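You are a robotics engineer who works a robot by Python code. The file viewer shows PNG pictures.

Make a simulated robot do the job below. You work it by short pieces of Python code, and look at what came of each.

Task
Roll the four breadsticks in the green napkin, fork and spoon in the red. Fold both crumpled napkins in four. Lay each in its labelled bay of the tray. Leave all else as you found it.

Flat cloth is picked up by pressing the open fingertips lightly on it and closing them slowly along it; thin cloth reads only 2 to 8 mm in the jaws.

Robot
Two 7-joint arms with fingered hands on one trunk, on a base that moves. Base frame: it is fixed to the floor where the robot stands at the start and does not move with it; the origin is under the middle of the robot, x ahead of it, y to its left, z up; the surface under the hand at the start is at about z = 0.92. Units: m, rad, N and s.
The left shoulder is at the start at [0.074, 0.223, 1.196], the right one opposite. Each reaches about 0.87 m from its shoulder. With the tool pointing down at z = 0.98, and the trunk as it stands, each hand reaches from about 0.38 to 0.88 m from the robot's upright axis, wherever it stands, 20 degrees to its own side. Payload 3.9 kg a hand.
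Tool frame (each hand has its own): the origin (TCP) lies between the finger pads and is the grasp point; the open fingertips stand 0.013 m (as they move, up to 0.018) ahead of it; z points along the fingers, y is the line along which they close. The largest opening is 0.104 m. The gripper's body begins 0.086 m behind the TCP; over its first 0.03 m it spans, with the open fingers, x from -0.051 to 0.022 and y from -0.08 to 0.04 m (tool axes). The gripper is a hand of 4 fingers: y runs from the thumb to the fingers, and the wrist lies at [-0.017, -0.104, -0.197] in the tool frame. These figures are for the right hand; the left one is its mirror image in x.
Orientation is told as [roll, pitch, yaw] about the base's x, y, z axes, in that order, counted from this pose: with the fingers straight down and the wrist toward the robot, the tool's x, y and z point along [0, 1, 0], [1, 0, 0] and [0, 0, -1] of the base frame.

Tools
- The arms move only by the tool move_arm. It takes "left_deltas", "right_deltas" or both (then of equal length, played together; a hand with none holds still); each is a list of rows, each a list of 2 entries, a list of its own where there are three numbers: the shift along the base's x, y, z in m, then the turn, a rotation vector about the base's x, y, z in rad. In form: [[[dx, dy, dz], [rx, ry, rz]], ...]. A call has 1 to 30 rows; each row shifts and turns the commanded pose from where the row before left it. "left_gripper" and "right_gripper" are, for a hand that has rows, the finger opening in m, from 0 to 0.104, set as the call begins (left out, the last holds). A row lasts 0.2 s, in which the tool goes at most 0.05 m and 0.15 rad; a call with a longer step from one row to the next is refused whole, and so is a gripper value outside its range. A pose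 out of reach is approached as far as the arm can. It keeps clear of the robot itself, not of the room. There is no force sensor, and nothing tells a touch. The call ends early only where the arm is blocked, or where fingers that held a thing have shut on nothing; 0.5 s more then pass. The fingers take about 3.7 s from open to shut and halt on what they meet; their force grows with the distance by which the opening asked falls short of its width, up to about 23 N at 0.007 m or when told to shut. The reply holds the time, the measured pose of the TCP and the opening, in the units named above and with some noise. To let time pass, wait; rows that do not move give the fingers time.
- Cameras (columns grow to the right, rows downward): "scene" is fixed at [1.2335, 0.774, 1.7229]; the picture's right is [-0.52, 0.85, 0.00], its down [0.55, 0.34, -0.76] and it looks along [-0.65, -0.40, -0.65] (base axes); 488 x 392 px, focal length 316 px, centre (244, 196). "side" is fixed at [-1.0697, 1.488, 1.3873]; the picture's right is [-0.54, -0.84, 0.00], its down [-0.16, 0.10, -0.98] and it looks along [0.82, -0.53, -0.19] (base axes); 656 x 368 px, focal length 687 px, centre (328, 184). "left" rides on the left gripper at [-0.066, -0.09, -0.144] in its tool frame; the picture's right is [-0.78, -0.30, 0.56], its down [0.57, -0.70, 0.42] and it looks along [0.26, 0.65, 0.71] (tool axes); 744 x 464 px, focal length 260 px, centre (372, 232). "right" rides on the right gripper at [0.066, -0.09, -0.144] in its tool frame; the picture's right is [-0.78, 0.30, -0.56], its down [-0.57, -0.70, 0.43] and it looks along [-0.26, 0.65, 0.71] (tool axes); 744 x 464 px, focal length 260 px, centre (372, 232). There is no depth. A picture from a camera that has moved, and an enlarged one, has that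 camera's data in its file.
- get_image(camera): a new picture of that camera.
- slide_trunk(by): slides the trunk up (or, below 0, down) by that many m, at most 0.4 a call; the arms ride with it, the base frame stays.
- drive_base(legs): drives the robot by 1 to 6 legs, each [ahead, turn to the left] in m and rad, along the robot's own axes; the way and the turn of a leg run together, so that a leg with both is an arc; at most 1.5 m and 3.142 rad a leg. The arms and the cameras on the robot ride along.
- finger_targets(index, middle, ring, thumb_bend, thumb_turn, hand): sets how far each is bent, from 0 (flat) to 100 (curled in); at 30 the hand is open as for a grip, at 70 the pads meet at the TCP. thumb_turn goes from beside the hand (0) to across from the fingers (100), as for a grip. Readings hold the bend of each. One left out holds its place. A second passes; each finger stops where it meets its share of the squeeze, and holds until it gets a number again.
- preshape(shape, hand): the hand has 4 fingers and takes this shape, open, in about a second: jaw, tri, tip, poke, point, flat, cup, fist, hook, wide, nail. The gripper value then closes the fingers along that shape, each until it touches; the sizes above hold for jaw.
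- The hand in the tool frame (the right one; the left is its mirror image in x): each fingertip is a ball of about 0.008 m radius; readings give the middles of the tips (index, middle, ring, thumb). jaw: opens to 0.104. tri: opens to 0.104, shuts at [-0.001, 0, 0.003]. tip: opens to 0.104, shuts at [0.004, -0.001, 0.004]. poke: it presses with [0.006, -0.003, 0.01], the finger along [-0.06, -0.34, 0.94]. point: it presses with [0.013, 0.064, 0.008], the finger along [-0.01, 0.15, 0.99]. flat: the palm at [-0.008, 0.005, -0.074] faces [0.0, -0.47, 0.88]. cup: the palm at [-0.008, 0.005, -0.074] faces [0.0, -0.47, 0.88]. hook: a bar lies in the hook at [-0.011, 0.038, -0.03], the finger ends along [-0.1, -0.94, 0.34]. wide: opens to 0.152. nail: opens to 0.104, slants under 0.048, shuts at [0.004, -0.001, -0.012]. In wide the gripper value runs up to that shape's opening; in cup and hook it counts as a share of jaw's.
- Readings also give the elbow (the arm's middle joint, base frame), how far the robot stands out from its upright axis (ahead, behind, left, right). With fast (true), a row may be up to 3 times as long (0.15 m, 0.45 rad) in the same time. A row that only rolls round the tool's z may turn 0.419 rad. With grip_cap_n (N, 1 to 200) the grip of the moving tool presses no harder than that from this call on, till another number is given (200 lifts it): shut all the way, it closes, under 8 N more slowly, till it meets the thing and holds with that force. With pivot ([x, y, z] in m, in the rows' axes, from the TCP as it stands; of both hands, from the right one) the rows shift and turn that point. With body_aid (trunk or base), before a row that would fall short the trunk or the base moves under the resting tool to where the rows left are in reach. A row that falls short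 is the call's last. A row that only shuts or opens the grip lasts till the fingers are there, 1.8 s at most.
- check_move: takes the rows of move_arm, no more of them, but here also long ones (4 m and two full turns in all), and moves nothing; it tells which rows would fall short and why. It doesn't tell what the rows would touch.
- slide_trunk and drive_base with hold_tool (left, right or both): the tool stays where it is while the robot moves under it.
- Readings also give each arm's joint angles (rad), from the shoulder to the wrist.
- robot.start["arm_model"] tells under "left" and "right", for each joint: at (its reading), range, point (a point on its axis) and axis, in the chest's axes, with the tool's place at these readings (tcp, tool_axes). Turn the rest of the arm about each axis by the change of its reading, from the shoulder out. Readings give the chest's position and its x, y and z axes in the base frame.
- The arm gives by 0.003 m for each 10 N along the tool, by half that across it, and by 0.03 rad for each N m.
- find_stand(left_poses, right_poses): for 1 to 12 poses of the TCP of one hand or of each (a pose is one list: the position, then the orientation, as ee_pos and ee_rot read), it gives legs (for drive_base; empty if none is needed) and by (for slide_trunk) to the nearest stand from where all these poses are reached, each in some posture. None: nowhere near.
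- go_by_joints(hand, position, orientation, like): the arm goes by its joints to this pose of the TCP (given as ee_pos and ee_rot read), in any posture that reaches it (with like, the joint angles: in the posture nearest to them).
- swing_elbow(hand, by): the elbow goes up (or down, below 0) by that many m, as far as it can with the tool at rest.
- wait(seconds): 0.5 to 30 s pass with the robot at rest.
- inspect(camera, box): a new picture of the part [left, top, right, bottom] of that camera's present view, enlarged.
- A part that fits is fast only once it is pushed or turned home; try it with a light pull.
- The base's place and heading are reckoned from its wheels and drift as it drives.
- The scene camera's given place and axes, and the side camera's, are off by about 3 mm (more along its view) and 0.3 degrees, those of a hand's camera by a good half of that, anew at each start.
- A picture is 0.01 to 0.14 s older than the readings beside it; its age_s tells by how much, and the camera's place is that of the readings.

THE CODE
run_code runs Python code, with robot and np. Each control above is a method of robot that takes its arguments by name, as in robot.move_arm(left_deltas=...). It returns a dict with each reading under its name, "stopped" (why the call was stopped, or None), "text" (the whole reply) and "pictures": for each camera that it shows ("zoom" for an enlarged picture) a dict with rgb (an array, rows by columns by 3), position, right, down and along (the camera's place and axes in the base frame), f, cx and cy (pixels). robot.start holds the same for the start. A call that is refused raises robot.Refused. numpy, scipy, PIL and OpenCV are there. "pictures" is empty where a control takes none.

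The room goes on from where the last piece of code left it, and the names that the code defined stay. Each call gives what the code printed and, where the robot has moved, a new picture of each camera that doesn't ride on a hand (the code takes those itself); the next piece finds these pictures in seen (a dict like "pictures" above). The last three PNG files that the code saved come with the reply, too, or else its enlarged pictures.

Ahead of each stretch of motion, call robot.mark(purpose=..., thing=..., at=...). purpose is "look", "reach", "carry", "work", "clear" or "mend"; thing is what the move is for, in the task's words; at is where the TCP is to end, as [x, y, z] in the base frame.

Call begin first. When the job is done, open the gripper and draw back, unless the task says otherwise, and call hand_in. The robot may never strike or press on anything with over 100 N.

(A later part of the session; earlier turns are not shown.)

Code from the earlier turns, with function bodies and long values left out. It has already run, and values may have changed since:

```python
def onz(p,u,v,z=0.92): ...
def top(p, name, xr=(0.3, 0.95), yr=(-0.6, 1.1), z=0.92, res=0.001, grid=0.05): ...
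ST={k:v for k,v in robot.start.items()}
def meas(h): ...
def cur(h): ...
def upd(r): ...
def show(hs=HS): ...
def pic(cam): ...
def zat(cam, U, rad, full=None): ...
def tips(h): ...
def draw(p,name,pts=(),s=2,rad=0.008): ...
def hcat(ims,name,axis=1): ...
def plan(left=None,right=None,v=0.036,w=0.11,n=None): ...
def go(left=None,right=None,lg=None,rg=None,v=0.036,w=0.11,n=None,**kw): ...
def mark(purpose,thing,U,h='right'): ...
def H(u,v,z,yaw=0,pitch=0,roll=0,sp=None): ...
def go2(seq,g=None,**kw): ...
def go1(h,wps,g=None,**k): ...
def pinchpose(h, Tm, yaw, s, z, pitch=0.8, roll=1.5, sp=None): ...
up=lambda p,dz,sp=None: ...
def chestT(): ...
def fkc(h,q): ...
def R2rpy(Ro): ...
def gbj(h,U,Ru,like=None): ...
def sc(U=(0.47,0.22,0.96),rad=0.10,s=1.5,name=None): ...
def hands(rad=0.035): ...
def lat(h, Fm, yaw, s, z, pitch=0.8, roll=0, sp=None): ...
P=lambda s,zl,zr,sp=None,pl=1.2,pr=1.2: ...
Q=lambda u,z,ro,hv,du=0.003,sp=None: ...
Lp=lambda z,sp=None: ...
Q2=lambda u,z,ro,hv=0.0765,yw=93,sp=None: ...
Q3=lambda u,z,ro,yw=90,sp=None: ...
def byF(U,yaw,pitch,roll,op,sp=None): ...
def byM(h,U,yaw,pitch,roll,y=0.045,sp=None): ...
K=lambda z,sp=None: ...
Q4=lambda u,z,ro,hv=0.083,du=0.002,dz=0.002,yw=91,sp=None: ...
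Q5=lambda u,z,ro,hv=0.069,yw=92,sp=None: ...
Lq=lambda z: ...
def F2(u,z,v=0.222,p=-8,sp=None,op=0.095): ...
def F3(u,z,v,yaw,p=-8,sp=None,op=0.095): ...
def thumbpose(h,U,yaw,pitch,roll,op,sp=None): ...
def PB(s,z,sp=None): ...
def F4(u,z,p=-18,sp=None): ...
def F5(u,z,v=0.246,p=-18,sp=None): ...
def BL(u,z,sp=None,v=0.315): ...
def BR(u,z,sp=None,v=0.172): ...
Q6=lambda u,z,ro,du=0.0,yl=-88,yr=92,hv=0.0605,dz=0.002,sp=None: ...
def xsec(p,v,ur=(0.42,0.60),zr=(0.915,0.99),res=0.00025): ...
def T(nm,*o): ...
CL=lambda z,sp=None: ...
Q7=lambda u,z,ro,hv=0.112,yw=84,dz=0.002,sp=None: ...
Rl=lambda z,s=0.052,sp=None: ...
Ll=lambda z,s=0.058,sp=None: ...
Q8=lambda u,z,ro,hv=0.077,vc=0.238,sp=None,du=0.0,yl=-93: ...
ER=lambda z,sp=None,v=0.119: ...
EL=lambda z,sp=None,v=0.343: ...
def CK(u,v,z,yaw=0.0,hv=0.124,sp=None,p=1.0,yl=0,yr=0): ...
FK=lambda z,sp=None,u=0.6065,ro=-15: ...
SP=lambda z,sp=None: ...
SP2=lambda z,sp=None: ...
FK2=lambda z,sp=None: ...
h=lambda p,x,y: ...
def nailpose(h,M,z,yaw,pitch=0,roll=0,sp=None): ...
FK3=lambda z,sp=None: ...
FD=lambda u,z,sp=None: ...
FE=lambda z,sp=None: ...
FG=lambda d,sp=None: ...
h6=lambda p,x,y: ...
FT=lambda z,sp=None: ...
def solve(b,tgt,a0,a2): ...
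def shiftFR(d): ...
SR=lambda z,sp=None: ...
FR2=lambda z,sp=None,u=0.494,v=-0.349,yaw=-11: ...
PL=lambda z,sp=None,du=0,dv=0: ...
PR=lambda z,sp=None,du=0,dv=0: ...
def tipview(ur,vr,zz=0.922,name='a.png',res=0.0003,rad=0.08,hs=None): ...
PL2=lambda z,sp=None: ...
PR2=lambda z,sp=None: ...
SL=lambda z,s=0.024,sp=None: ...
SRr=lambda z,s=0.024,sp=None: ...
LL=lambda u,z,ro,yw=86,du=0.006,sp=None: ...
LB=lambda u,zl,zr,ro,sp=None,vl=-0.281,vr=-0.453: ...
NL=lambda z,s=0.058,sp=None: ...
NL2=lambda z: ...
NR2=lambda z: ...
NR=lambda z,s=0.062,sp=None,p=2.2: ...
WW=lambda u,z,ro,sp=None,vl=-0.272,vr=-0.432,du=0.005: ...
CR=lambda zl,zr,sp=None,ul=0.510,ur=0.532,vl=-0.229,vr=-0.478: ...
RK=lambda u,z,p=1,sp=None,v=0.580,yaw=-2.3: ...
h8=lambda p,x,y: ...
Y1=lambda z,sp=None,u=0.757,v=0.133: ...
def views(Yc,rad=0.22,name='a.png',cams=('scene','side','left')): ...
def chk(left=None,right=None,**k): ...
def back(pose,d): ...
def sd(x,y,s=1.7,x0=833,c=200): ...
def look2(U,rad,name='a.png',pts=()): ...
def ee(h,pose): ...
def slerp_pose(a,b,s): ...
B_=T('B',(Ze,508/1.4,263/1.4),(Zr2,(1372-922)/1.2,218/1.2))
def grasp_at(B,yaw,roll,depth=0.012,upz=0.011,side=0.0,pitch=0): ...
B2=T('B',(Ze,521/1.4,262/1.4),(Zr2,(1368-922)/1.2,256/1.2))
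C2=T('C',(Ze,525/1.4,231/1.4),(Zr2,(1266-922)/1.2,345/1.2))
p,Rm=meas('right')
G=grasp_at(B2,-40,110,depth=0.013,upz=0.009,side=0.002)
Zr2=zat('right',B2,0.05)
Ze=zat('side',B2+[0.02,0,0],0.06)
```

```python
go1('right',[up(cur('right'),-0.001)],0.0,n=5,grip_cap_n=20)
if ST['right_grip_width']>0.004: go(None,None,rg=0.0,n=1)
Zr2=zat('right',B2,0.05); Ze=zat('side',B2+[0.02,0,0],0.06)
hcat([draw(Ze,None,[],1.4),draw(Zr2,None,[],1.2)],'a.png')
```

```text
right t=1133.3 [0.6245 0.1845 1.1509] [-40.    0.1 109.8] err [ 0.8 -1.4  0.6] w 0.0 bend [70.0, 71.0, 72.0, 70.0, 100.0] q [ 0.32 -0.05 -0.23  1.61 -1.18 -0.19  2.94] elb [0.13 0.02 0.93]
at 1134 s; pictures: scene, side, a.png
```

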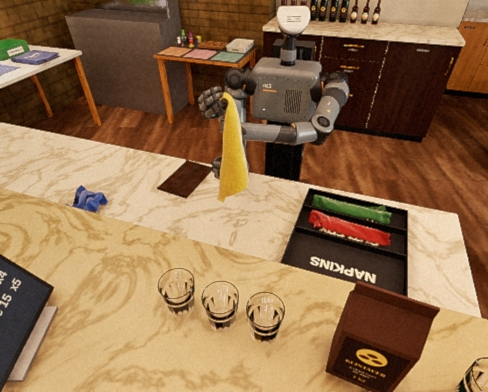

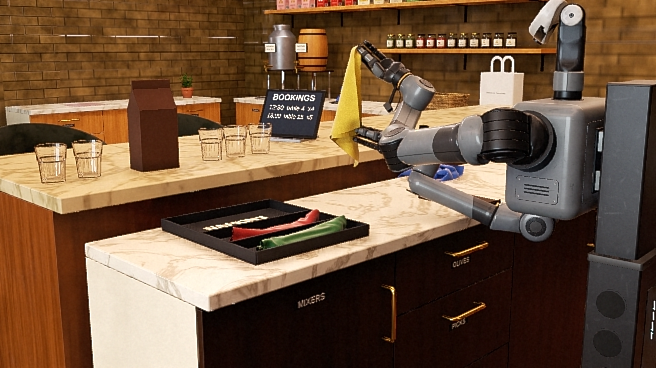

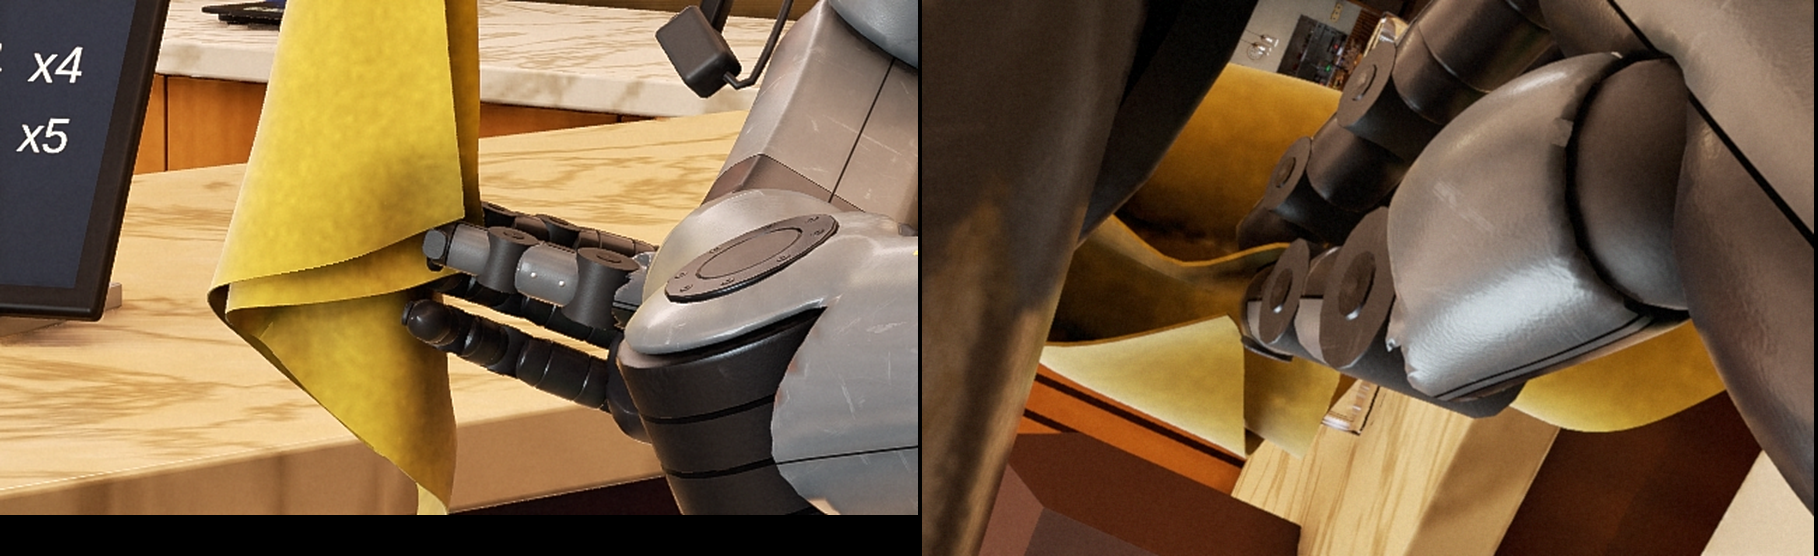

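```python
seq=[(H(0.62,0.22,1.365,-42,0,108),H(0.585,0.12,1.17,-25,0,92)),(H(0.59,0.28,1.32,-28,10,60),H(0.565,0.085,1.21,-12,8,55)),(H(0.56,0.318,1.25,0,20,10),H(0.56,0.085,1.25,0,20,12))]
ps=plan([s[0] for s in seq],[s[1] for s in seq])
print([round(float(np.linalg.norm(np.array(a[0])-b[0])),3) for a,b in zip(ps['left'],ps['right'])])
c=chk([s[0] for s in seq],[s[1] for s in seq]); print(c.split('\n')[0])
if 'every row is in reach' in c:
    mark('work','yellow napkin',(0.56,0.085,1.25),'right')
    go2(seq)
    V=look2([0.57,0.2,1.13],0.19)
    fl,fr=pic('left'),pic('right')
    hcat([draw(fl,None,[],1.1),draw(fr,None,[],1.1)],'b.png')
```

```text
[0.225, 0.221, 0.221, 0.222, 0.222, 0.222, 0.223, 0.224, 0.225, 0.226, 0.226, 0.225, 0.224, 0.223, 0.223, 0.224, 0.226, 0.229, 0.231, 0.233]
every row is in reach
left t=1138.2 [0.5595 0.3169 1.2493] [ 0.1 19.9 10.2] err [-0.5 -1.1 -0.7] w 0.0 bend [71.0, 70.0, 72.0, 70.0, 100.0] q [ 1.14  0.24 -0.33  1.76  0.04 -1.89  0.47] elb [0.28 0.45 1.11]
right t=1138.2 [0.5601 0.0837 1.2506] [ 0.1 20.  11.8] err [ 0.1 -1.3  0.6] w 0.0 bend [70.0, 71.0, 72.0, 70.0, 100.0] q [ 1.56  1.45 -1.12  2.13  1.11 -1.1   1.31] elb [ 0.18 -0.23  1.3 ]
at 1139 s; pictures: scene, side, a.png, b.png
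```

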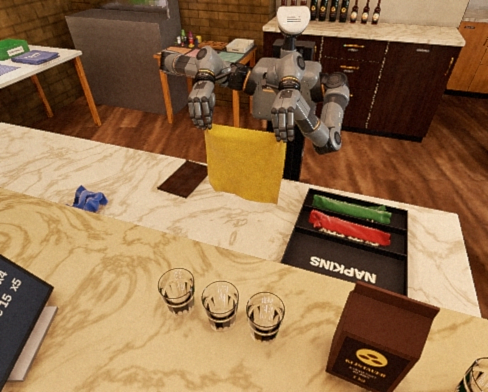

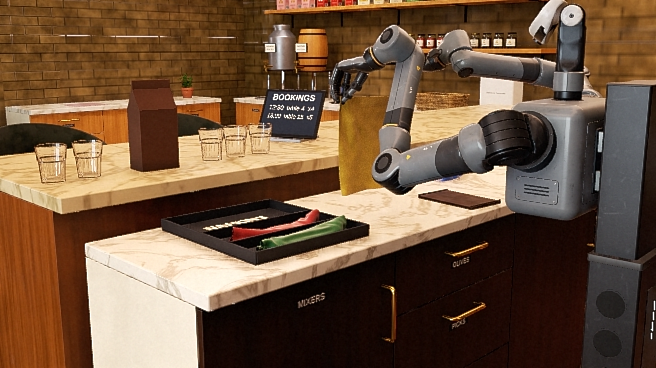

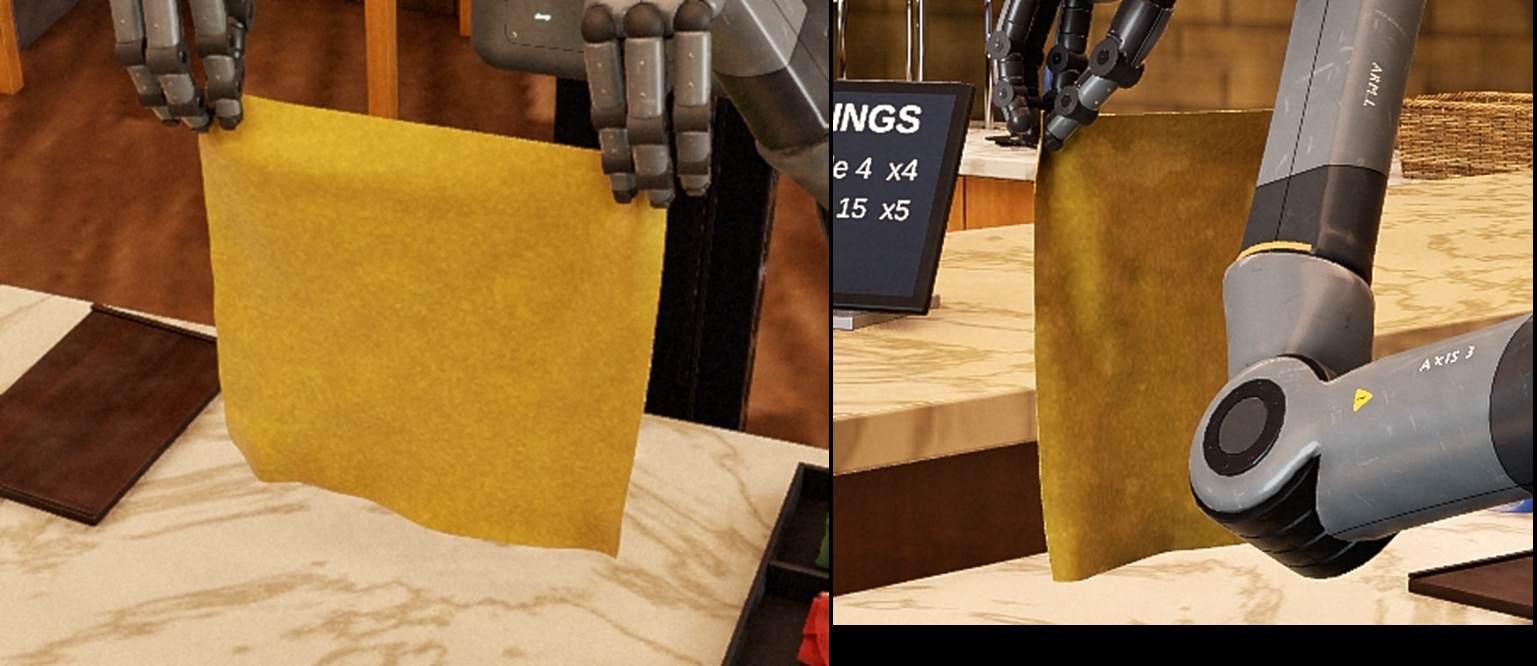

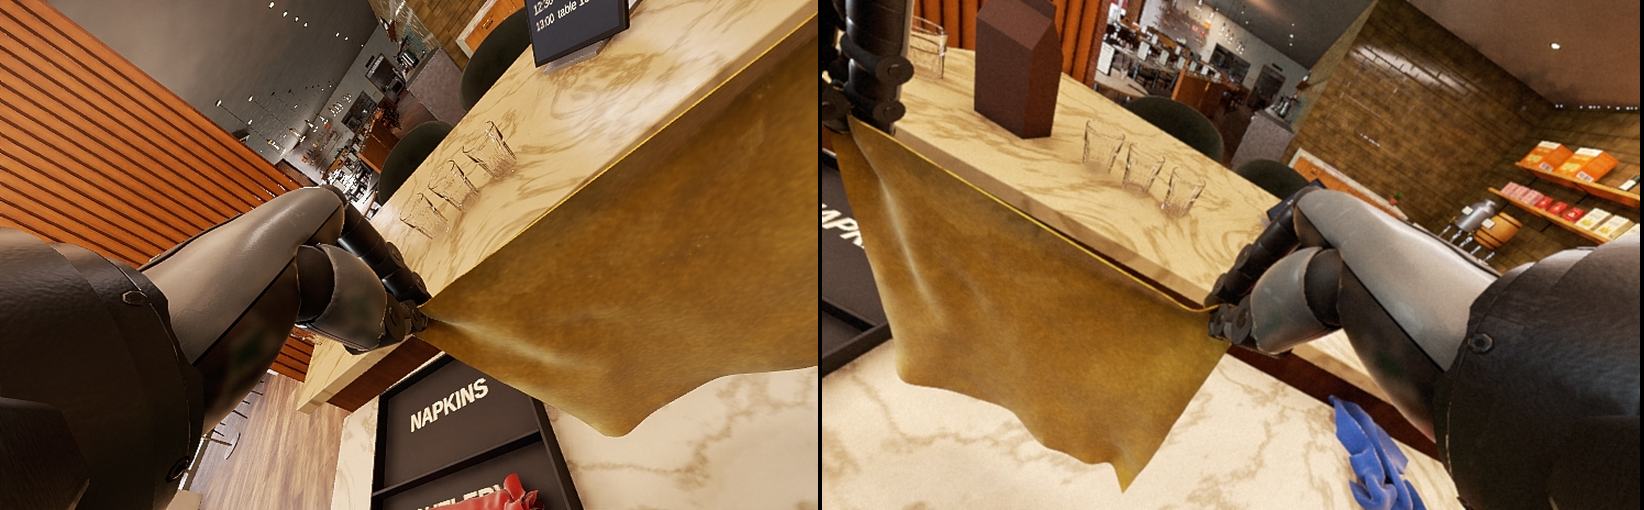

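```python
S,E=V['scene'],V['side']
T('C',(S,618/1.7,558/1.7),(E,*sd(1053,580)))
T('A',(S,263/1.7,482/1.7),(fr,(1123-822)/1.1,492/1.1))
Lp=[H(0.44,0.318,1.185,0,20,10),H(0.58,0.318,1.05,0,20,10),H(0.455,0.318,0.955,0,30,5)]
Rp=[H(0.44,0.085,1.185,0,20,12),H(0.58,0.085,1.05,0,20,12),H(0.455,0.085,0.955,0,30,5)]
print(chk(Lp,Rp))
r=upd(robot.swing_elbow(hand='left',by=0.22)); show()
print(chk(Lp,Rp))
```

```text
C [0.5618 0.3276 0.9856] [0.8 0.8]
A [0.5497 0.0761 0.9731] [10. 10.]
every row is in reach
left fingertips at the last pose, as now bent (base frame): [[0.369, 0.405, 0.956], [0.367, 0.423, 0.957], [0.357, 0.439, 0.962], [0.362, 0.413, 0.956]]
right fingertips at the last pose, as now bent (base frame): [[0.41, 0.188, 0.958], [0.416, 0.171, 0.956], [0.415, 0.152, 0.957], [0.404, 0.177, 0.953]]
left t=1141.3 [0.5599 0.3166 1.2493] [ 0.4 20.  10. ] err [-0.1 -1.4 -0.7] w 0.0 bend [71.0, 70.0, 72.0, 70.0, 100.0] q [ 1.8   1.09 -1.33  1.94  0.99 -1.41  1.24] elb [0.22 0.6  1.33]
right t=1141.3 [0.561  0.0834 1.2501] [ 0.1 20.  11.9] err [ 1.  -1.6  0.1] w 0.0 bend [70.0, 71.0, 72.0, 70.0, 100.0] q [ 1.56  1.45 -1.12  2.13  1.11 -1.09  1.31] elb [ 0.18 -0.23  1.3 ]
every row is in reach
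left fingertips at the last pose, as now bent (base frame): [[0.369, 0.405, 0.956], [0.367, 0.423, 0.957], [0.357, 0.439, 0.962], [0.362, 0.413, 0.956]]
right fingertips at the last pose, as now bent (base frame): [[0.41, 0.188, 0.958], [0.416, 0.171, 0.956], [0.415, 0.152, 0.957], [0.404, 0.177, 0.953]]
at 1141 s; pictures: scene, side
```

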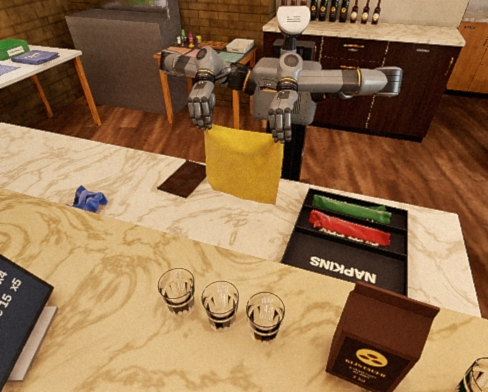

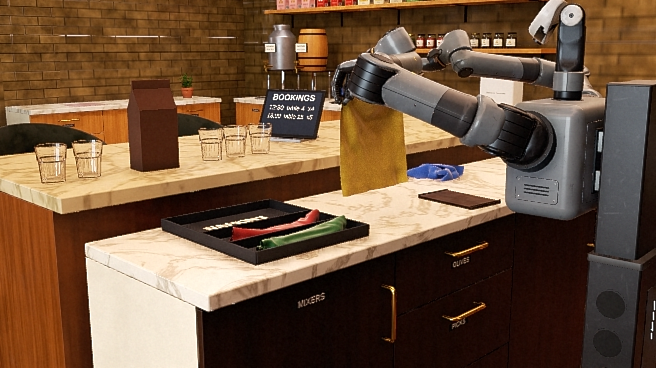

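```python
def pair(u,z,p=20,vl=0.317,vr=0.085,rl=10,rr=12,sp=None,du=0,yl=0,yr=0): return (H(u+du,vl,z,yl,p,rl,sp),H(u,vr,z,yr,p,rr,sp))
mark('work','yellow napkin',(0.635,0.085,1.06),'right')
go2([pair(0.485,1.225),pair(0.472,1.205),pair(0.495,1.172),pair(0.56,1.115),pair(0.635,1.06)],v=0.02)
fs=pic('scene'); Zs=zat('scene',[0.55,0.2,0.96],0.16)
fl,fr=pic('left'),pic('right')
hcat([draw(Zs,None,[],1.7),draw(zat('side',[0.55,0.2,0.98],0.12),None,[],1.3)],'a.png')
hcat([draw(fl,None,[],1.1),draw(fr,None,[],1.1)],'b.png')
```

```text
left t=1146.1 [0.6352 0.3159 1.0592] [-0.  20.2 10.2] err [ 0.2 -1.1 -0.8] w 0.0 bend [71.0, 70.0, 72.0, 70.0, 100.0] q [ 1.53  0.91 -1.55  1.74  0.6  -1.15  1.43] elb [0.26 0.58 1.25]
right t=1146.1 [0.6358 0.0839 1.0604] [ 0.1 20.  12. ] err [ 0.8 -1.1  0.4] w 0.0 bend [70.0, 71.0, 72.0, 70.0, 100.0] q [ 1.26  1.24 -1.34  1.92  0.59 -0.8   1.52] elb [ 0.23 -0.22  1.22]
at 1146 s; pictures: scene, side, a.png, b.png
```

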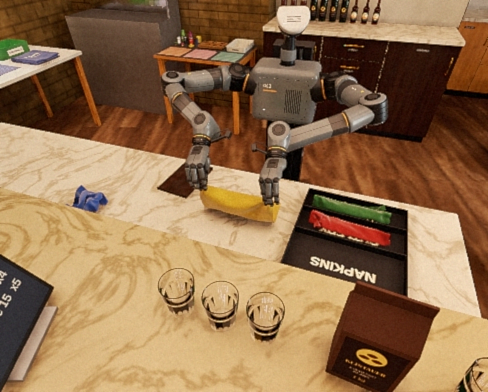

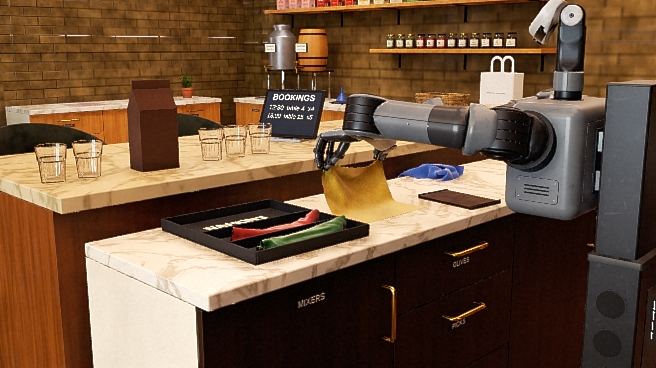

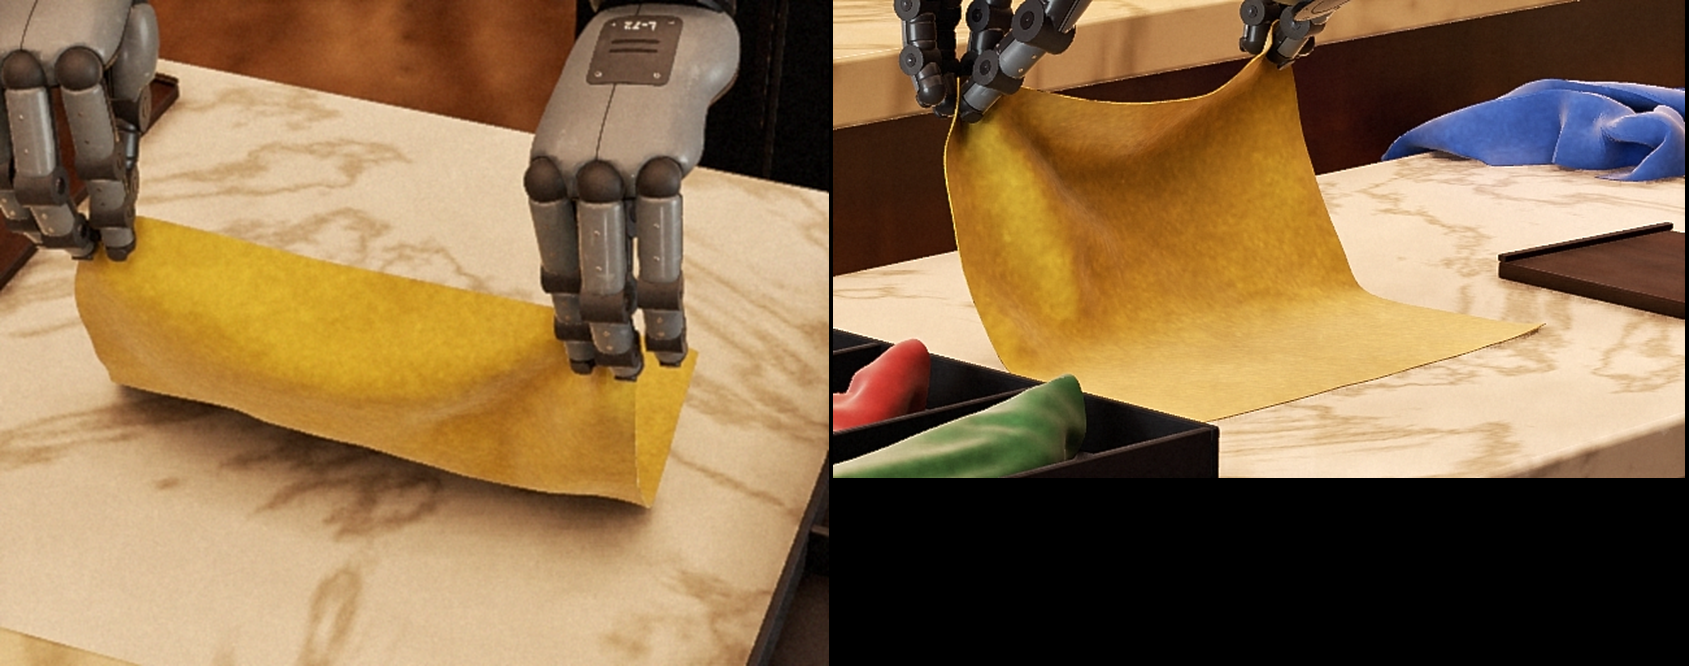

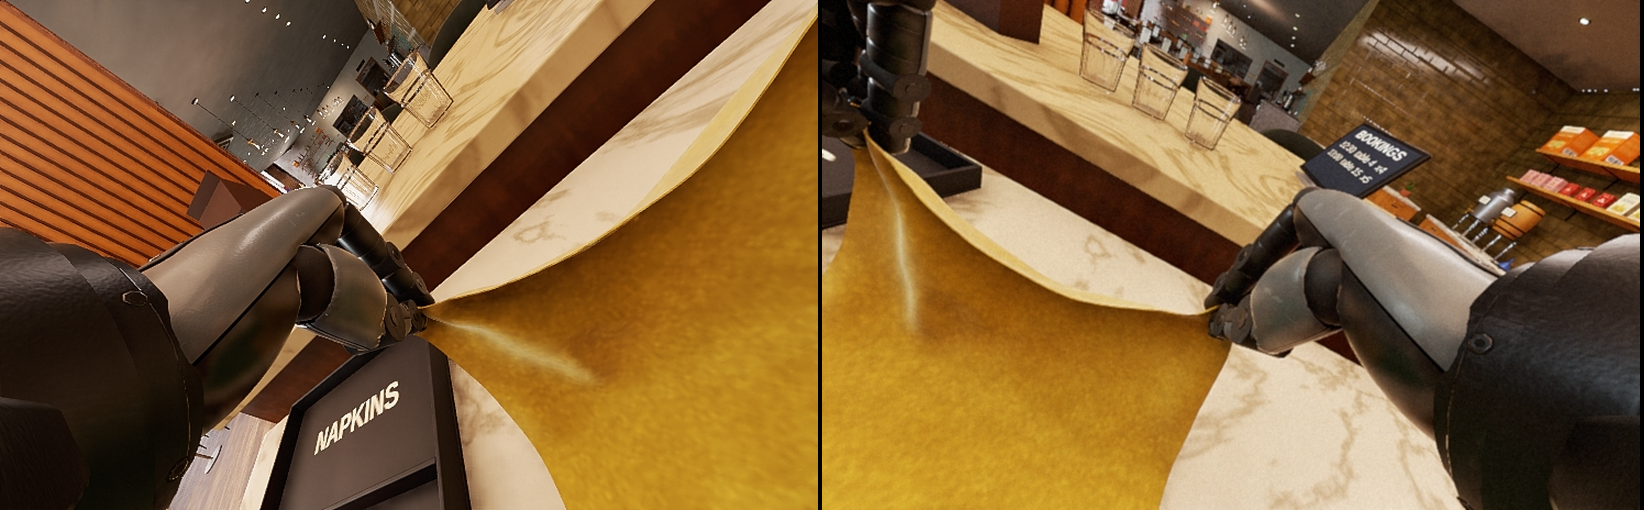

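```python
show()
Zs=zat('scene',[0.55,0.2,0.96],0.16); Ze=zat('side',[0.55,0.2,0.98],0.12)
print('C',np.round(onz(Zs,697/1.7,350/1.7,0.922),4),'Cfold',np.round(onz(Zs,650/1.7,508/1.7,0.925),4),'Afold',np.round(onz(Zs,112/1.7,382/1.7,0.925),4))
print('A',np.round(onz(Ze,(1546-833)/1.3,324/1.3,0.923),4),np.round(onz(Ze,(1536-833)/1.3,330/1.3,0.922),4),'edge',np.round(onz(Ze,(1210-833)/1.3,421/1.3,0.922),4))
a=top(Zs,None,(0.40,0.70),(0.02,0.38),0.922,0.0005,0.02); b=top(Ze,None,(0.40,0.70),(0.02,0.38),0.922,0.0005,0.02)
hcat([a,b],'a.png')
```

```text
left t=1146.1 [0.6352 0.3159 1.0592] [-0.  20.2 10.2] err [ 0.2 -1.1 -0.8] w 0.0 bend [71.0, 70.0, 72.0, 70.0, 100.0] q [ 1.53  0.91 -1.55  1.74  0.6  -1.15  1.43] elb [0.26 0.58 1.25]
right t=1146.1 [0.6358 0.0839 1.0604] [ 0.1 20.  12. ] err [ 0.8 -1.1  0.4] w 0.0 bend [70.0, 71.0, 72.0, 70.0, 100.0] q [ 1.26  1.24 -1.34  1.92  0.59 -0.8   1.52] elb [ 0.23 -0.22  1.22]
C [0.4787 0.3233 0.922 ] Cfold [0.5959 0.3303 0.925 ] Afold [0.597  0.0583 0.925 ]
A [0.4799 0.0525 0.923 ] [0.4778 0.0638 0.922 ] edge [0.4716 0.3242 0.922 ]
at 1146 s; pictures: a.png
```

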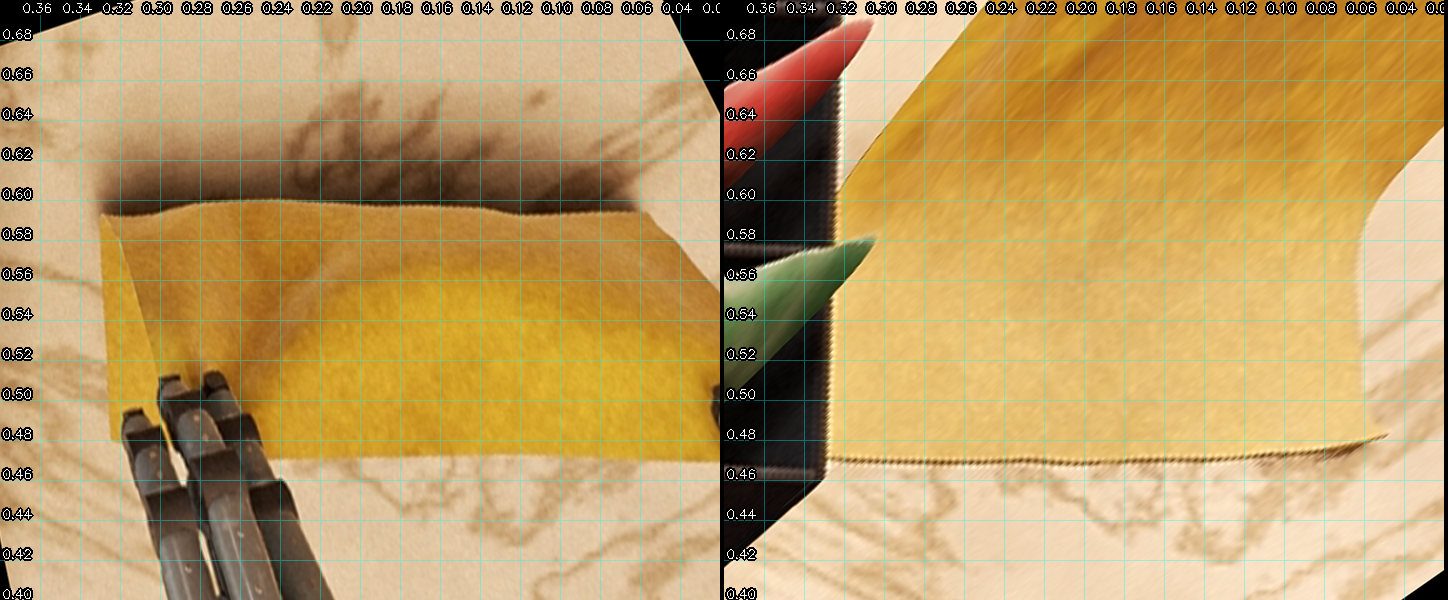

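```python
mark('work','yellow napkin',(0.49,0.076,0.953),'right')
go2([pair(0.582,1.048,25,0.319,0.078,8,9),pair(0.532,1.014,30,0.319,0.077,6,6),pair(0.503,0.979,33,0.318,0.076,4,4),pair(0.490,0.953,35,0.318,0.076,3,3)],v=0.022)
def tops(ur,vr,z=0.925,res=0.0005,name='a.png',cams=('scene','side'),rad=None):
    c=[(ur[0]+ur[1])/2,(vr[0]+vr[1])/2,z]; rad=rad or 0.5*max(ur[1]-ur[0],vr[1]-vr[0])
    Z={k:zat(k,c,rad*(0.9 if k=='scene' else 0.55)) for k in cams}
    ims=[top(Z[k],None,ur,vr,z,res,0.02) if k=='scene' else draw(Z[k],None,[],1.3) for k in cams]
    hcat(ims,name); return Z
Z=tops((0.40,0.68),(0.02,0.38))
fl,fr=pic('left'),pic('right')
hcat([draw(zat('left',meas('left')[0]+[0,0,-0.015],0.06,fl),None,[],1.1),draw(zat('right',meas('right')[0]+[0,0,-0.015],0.06,fr),None,[],1.1)],'b.png')
```

```text
left t=1148.4 [0.4898 0.3161 0.9521] [ 0.1 34.7  2.9] err [-0.2 -1.9 -0.9] w 0.0 bend [71.0, 70.0, 72.0, 70.0, 100.0] q [ 1.18  1.09 -1.74  2.19 -0.21 -1.33  1.96] elb [0.21 0.64 1.18]
right t=1148.4 [0.4903 0.0748 0.9529] [-0.  34.7  3.1] err [ 0.3 -1.2 -0.1] w 0.0 bend [70.0, 71.0, 72.0, 70.0, 100.0] q [ 0.83  1.32 -1.46  2.29 -0.36 -1.17  1.96] elb [ 0.17 -0.26  1.16]
at 1148 s; pictures: scene, side, a.png, b.png
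```

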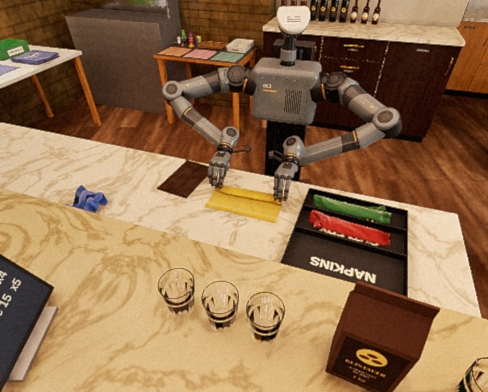

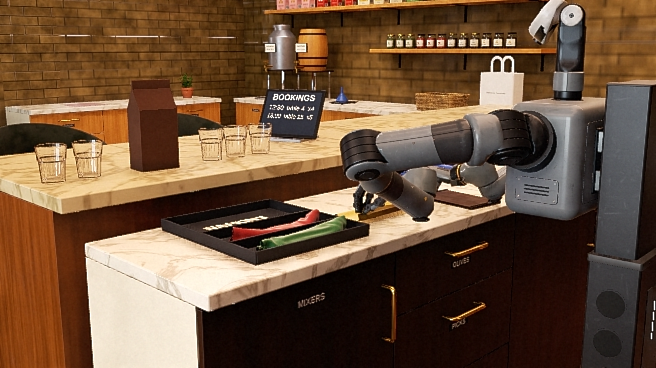

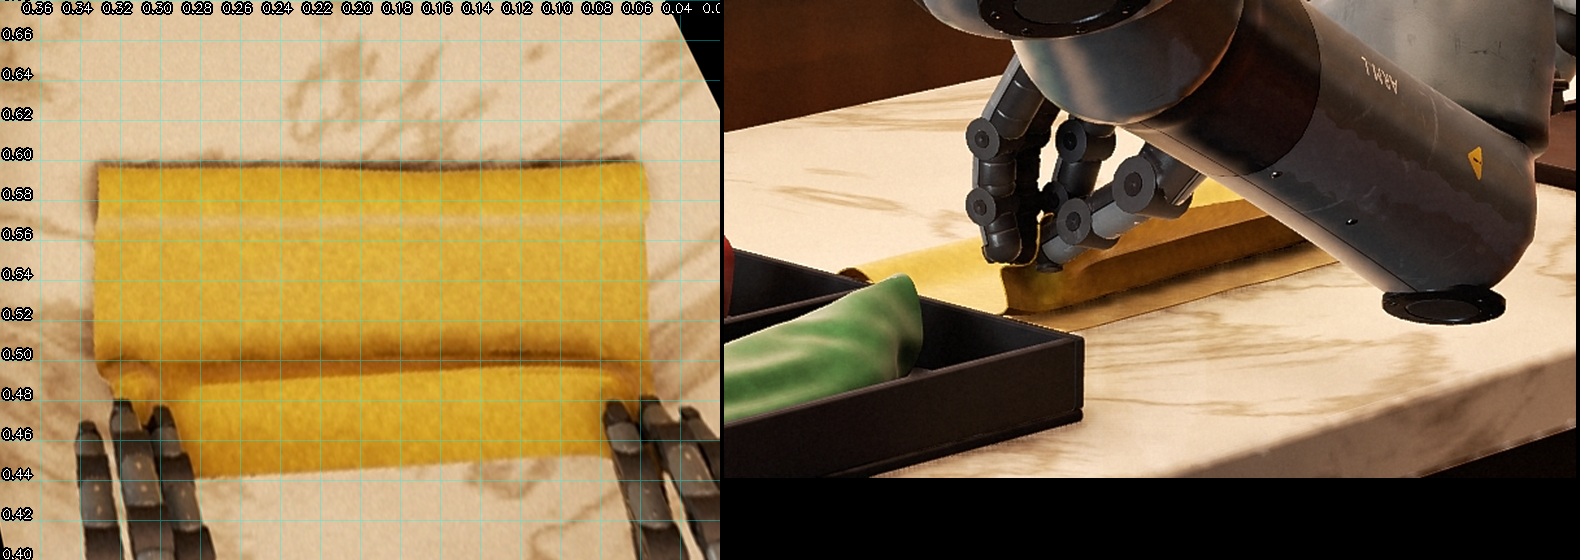

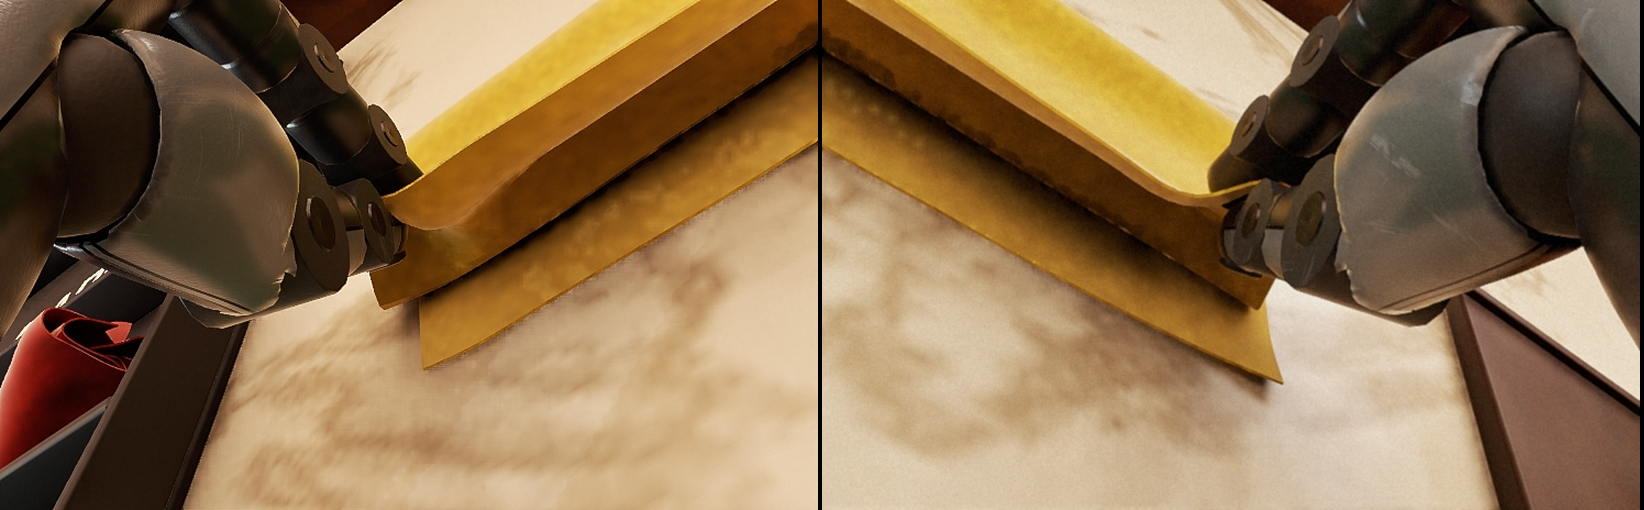

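```python
go2([pair(0.475,0.948,38,0.318,0.076,3,3)],n=3)
mark('clear','yellow napkin',(0.44,0.076,0.985),'right')
go2([pair(0.474,0.951,38,0.318,0.076,3,3)],0.026,n=5)
go2([pair(0.452,0.957,36,0.318,0.076,3,3),pair(0.44,0.99,28,0.318,0.076,3,3)],v=0.02)
Z=tops((0.40,0.68),(0.02,0.38))
fl,fr=pic('left'),pic('right')
hcat([draw(zat('left',[0.52,0.28,0.925],0.09,fl),None,[],1.1),draw(zat('right',[0.52,0.11,0.925],0.09,fr),None,[],1.1)],'b.png')
```

```text
left t=1150.2 [0.4751 0.3168 0.9468] [ 0.1 38.   2.8] err [ 0.1 -1.2 -1.2] w 0.0 bend [71.0, 70.0, 72.0, 70.0, 100.0] q [ 1.14  1.08 -1.76  2.2  -0.33 -1.38  2.  ] elb [0.2  0.65 1.17]
right t=1150.2 [0.4757 0.0745 0.9485] [ 0.1 37.8  2.9] err [ 0.7 -1.5  0.5] w 0.0 bend [70.0, 71.0, 72.0, 70.0, 100.0] q [ 0.8   1.32 -1.5   2.3  -0.48 -1.22  2.  ] elb [ 0.17 -0.26  1.15]
left t=1152.3 [0.4745 0.3175 0.9499] [ 0.1 38.   2.8] err [ 0.5 -0.5 -1.1] w 0.0274 bend [60.0, 60.0, 60.0, 60.0, 100.0] q [ 1.14  1.09 -1.76  2.21 -0.33 -1.38  2.  ] elb [0.2  0.65 1.17]
right t=1152.3 [0.4751 0.0745 0.9512] [ 0.1 37.8  2.8] err [ 1.1 -1.5  0.2] w 0.0264 bend [60.0, 60.0, 60.0, 60.0, 100.0] q [ 0.8   1.32 -1.5   2.31 -0.48 -1.22  2.  ] elb [ 0.17 -0.26  1.15]
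left t=1155.4 [0.4407 0.3173 0.989 ] [ 0.1 28.   3. ] err [ 0.7 -0.7 -1. ] w 0.0274 bend [60.0, 60.0, 60.0, 60.0, 100.0] q [ 1.24  1.2  -1.68  2.43 -0.01 -1.4   1.86] elb [0.19 0.66 1.2 ]
right t=1155.4 [0.4407 0.0742 0.9905] [-0.  27.9  3.1] err [ 0.7 -1.8  0.5] w 0.0264 bend [60.0, 60.0, 60.0, 60.0, 100.0] q [-0.1   0.29 -0.5   2.44 -0.37 -1.23  0.6 ] elb [ 0.01 -0.08  0.91]
at 1155 s; pictures: scene, side, a.png, b.png
```

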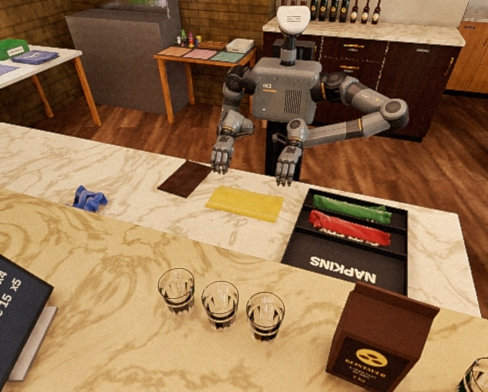

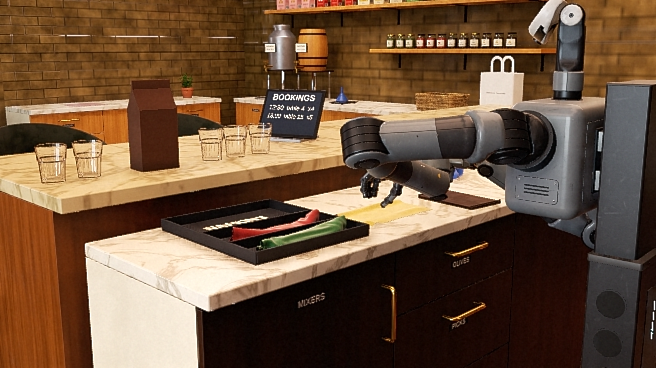

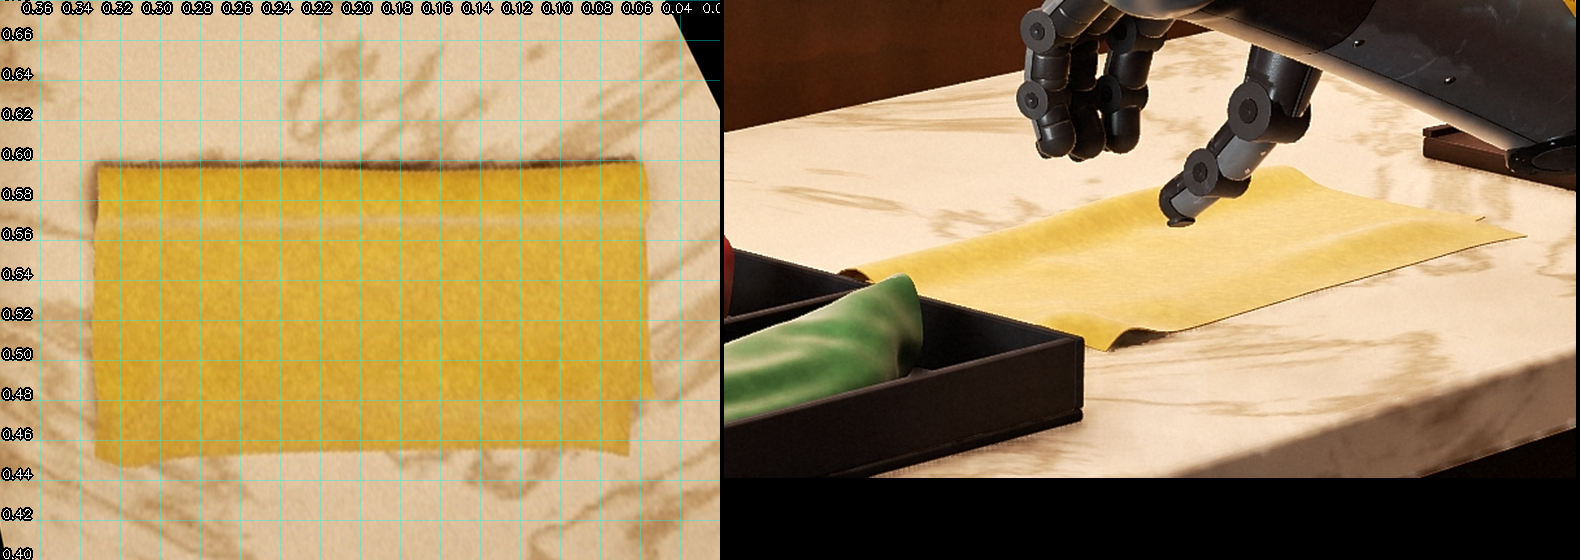

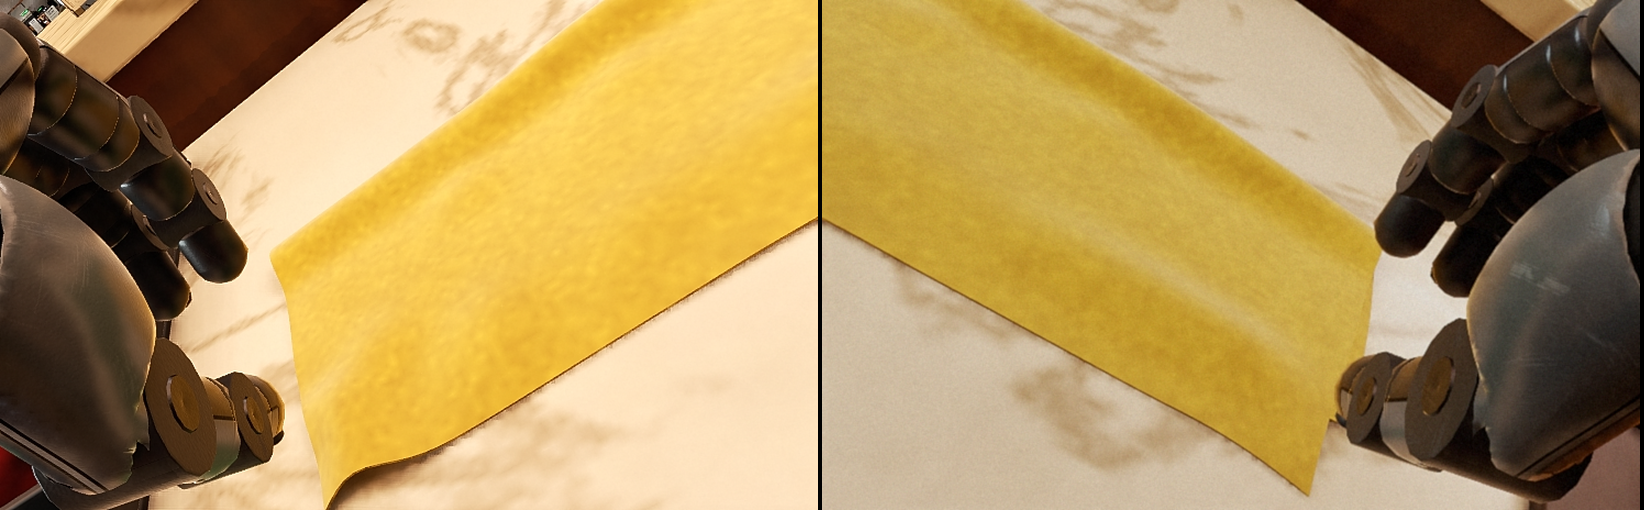

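```python
Lp=pinchpose('left',(0.564,0.075),0,0.052,0.950,1.0,1.0)
seq=[(H(0.51,0.22,1.0,0,14,0),H(0.49,-0.03,1.05,-5,15,35)),(Lp,H(0.53,-0.115,1.075,-10,0,70))]
c=chk([s[0] for s in seq],[s[1] for s in seq]); print(c.split('\n')[0])
if 'every row is in reach' in c:
    mark('reach','yellow napkin fold',up(Lp,-0.016)[0],'left')
    go([s[0] for s in seq],[s[1] for s in seq],lg=0.036,rg=0.05)
    tipview(0.06,0.06,0.926,'a.png',0.00025,0.07,['left'])
    Zr=zat('right',[0.585,0.06,0.935],0.045); Zs=zat('scene',[0.585,0.075,0.935],0.06)
    hcat([draw(Zr,None,tips('left'),1.2),draw(Zs,None,tips('left'),1.4)],'b.png')
```

```text
every row is in reach
left t=1158.4 [0.5896 0.0747 0.9492] [ 0.2  0.8 -1. ] err [-0.4 -0.3 -0.8] w 0.0361 bend [56.0, 56.0, 56.0, 57.0, 100.0] q [ 1.52  0.22 -1.48  1.19  0.9  -1.18  1.44] elb [0.3  0.4  1.19]
right t=1158.4 [ 0.5306 -0.1169  1.0755] [-9.6 -0.  69.7] err [ 0.6 -1.9  0.5] w 0.0479 bend [51.0, 51.0, 51.0, 53.0, 100.0] q [ 0.35  0.33  0.65  1.88  1.23 -1.54  0.61] elb [ 0.14 -0.11  0.95]
at 1158 s; pictures: scene, side, a.png, b.png
```

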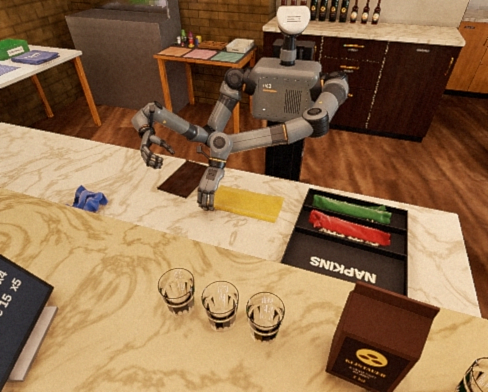

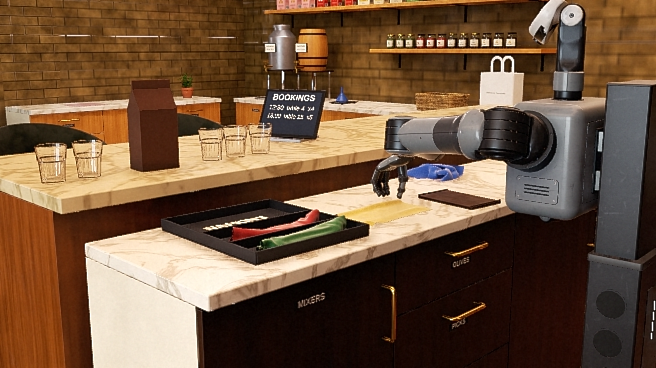

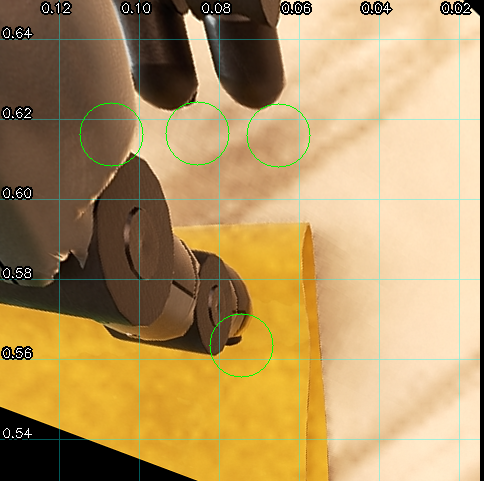

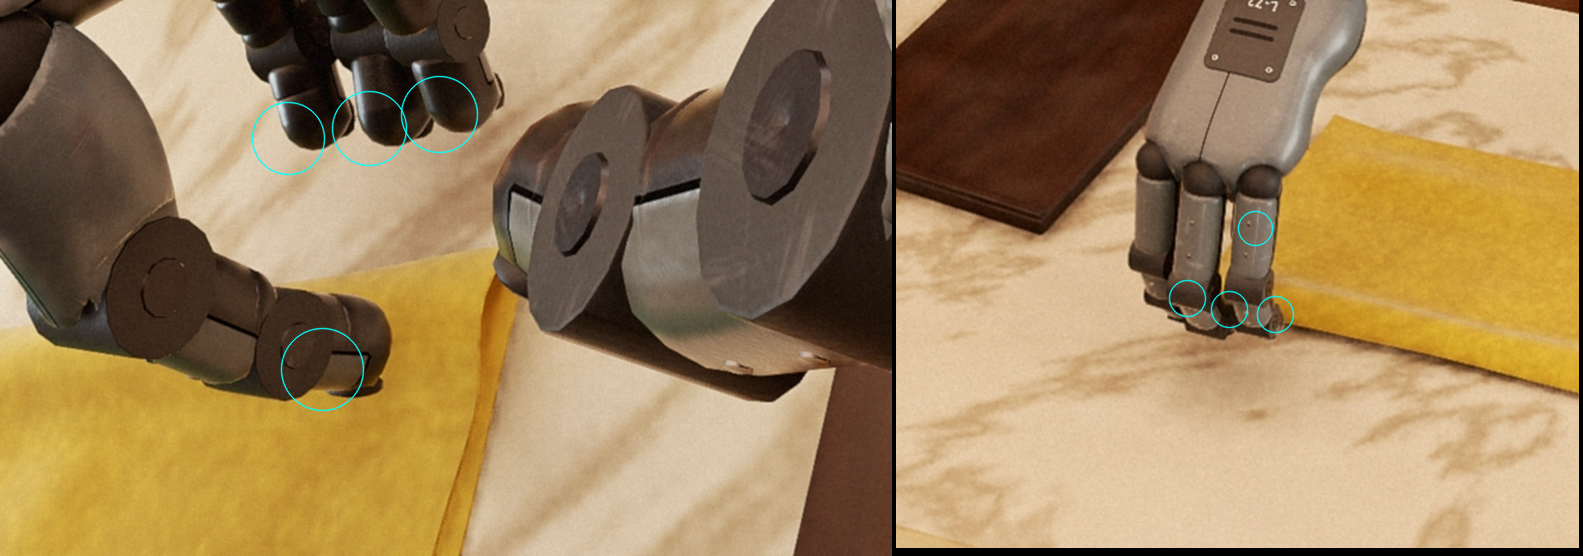

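```python
go([pinchpose('left',(0.558,0.072),0,0.052,0.9315,1.5,1.0)],None,n=4)
Zr=zat('right',[0.585,0.06,0.935],0.045); Zl=zat('left',[0.585,0.07,0.93],0.04)
hcat([draw(Zr,None,[],1.1),draw(Zl,None,[],1.1)],'b.png')
```

```text
left t=1159.7 [0.5848 0.0722 0.9342] [ 0.2  1.4 -0.8] err [0.8 0.2 2.7] w 0.0361 bend [56.0, 56.0, 56.0, 56.0, 100.0] q [ 1.49  0.2  -1.5   1.2   0.86 -1.17  1.47] elb [0.3  0.39 1.18]
at 1160 s; pictures: scene, side, b.png
```

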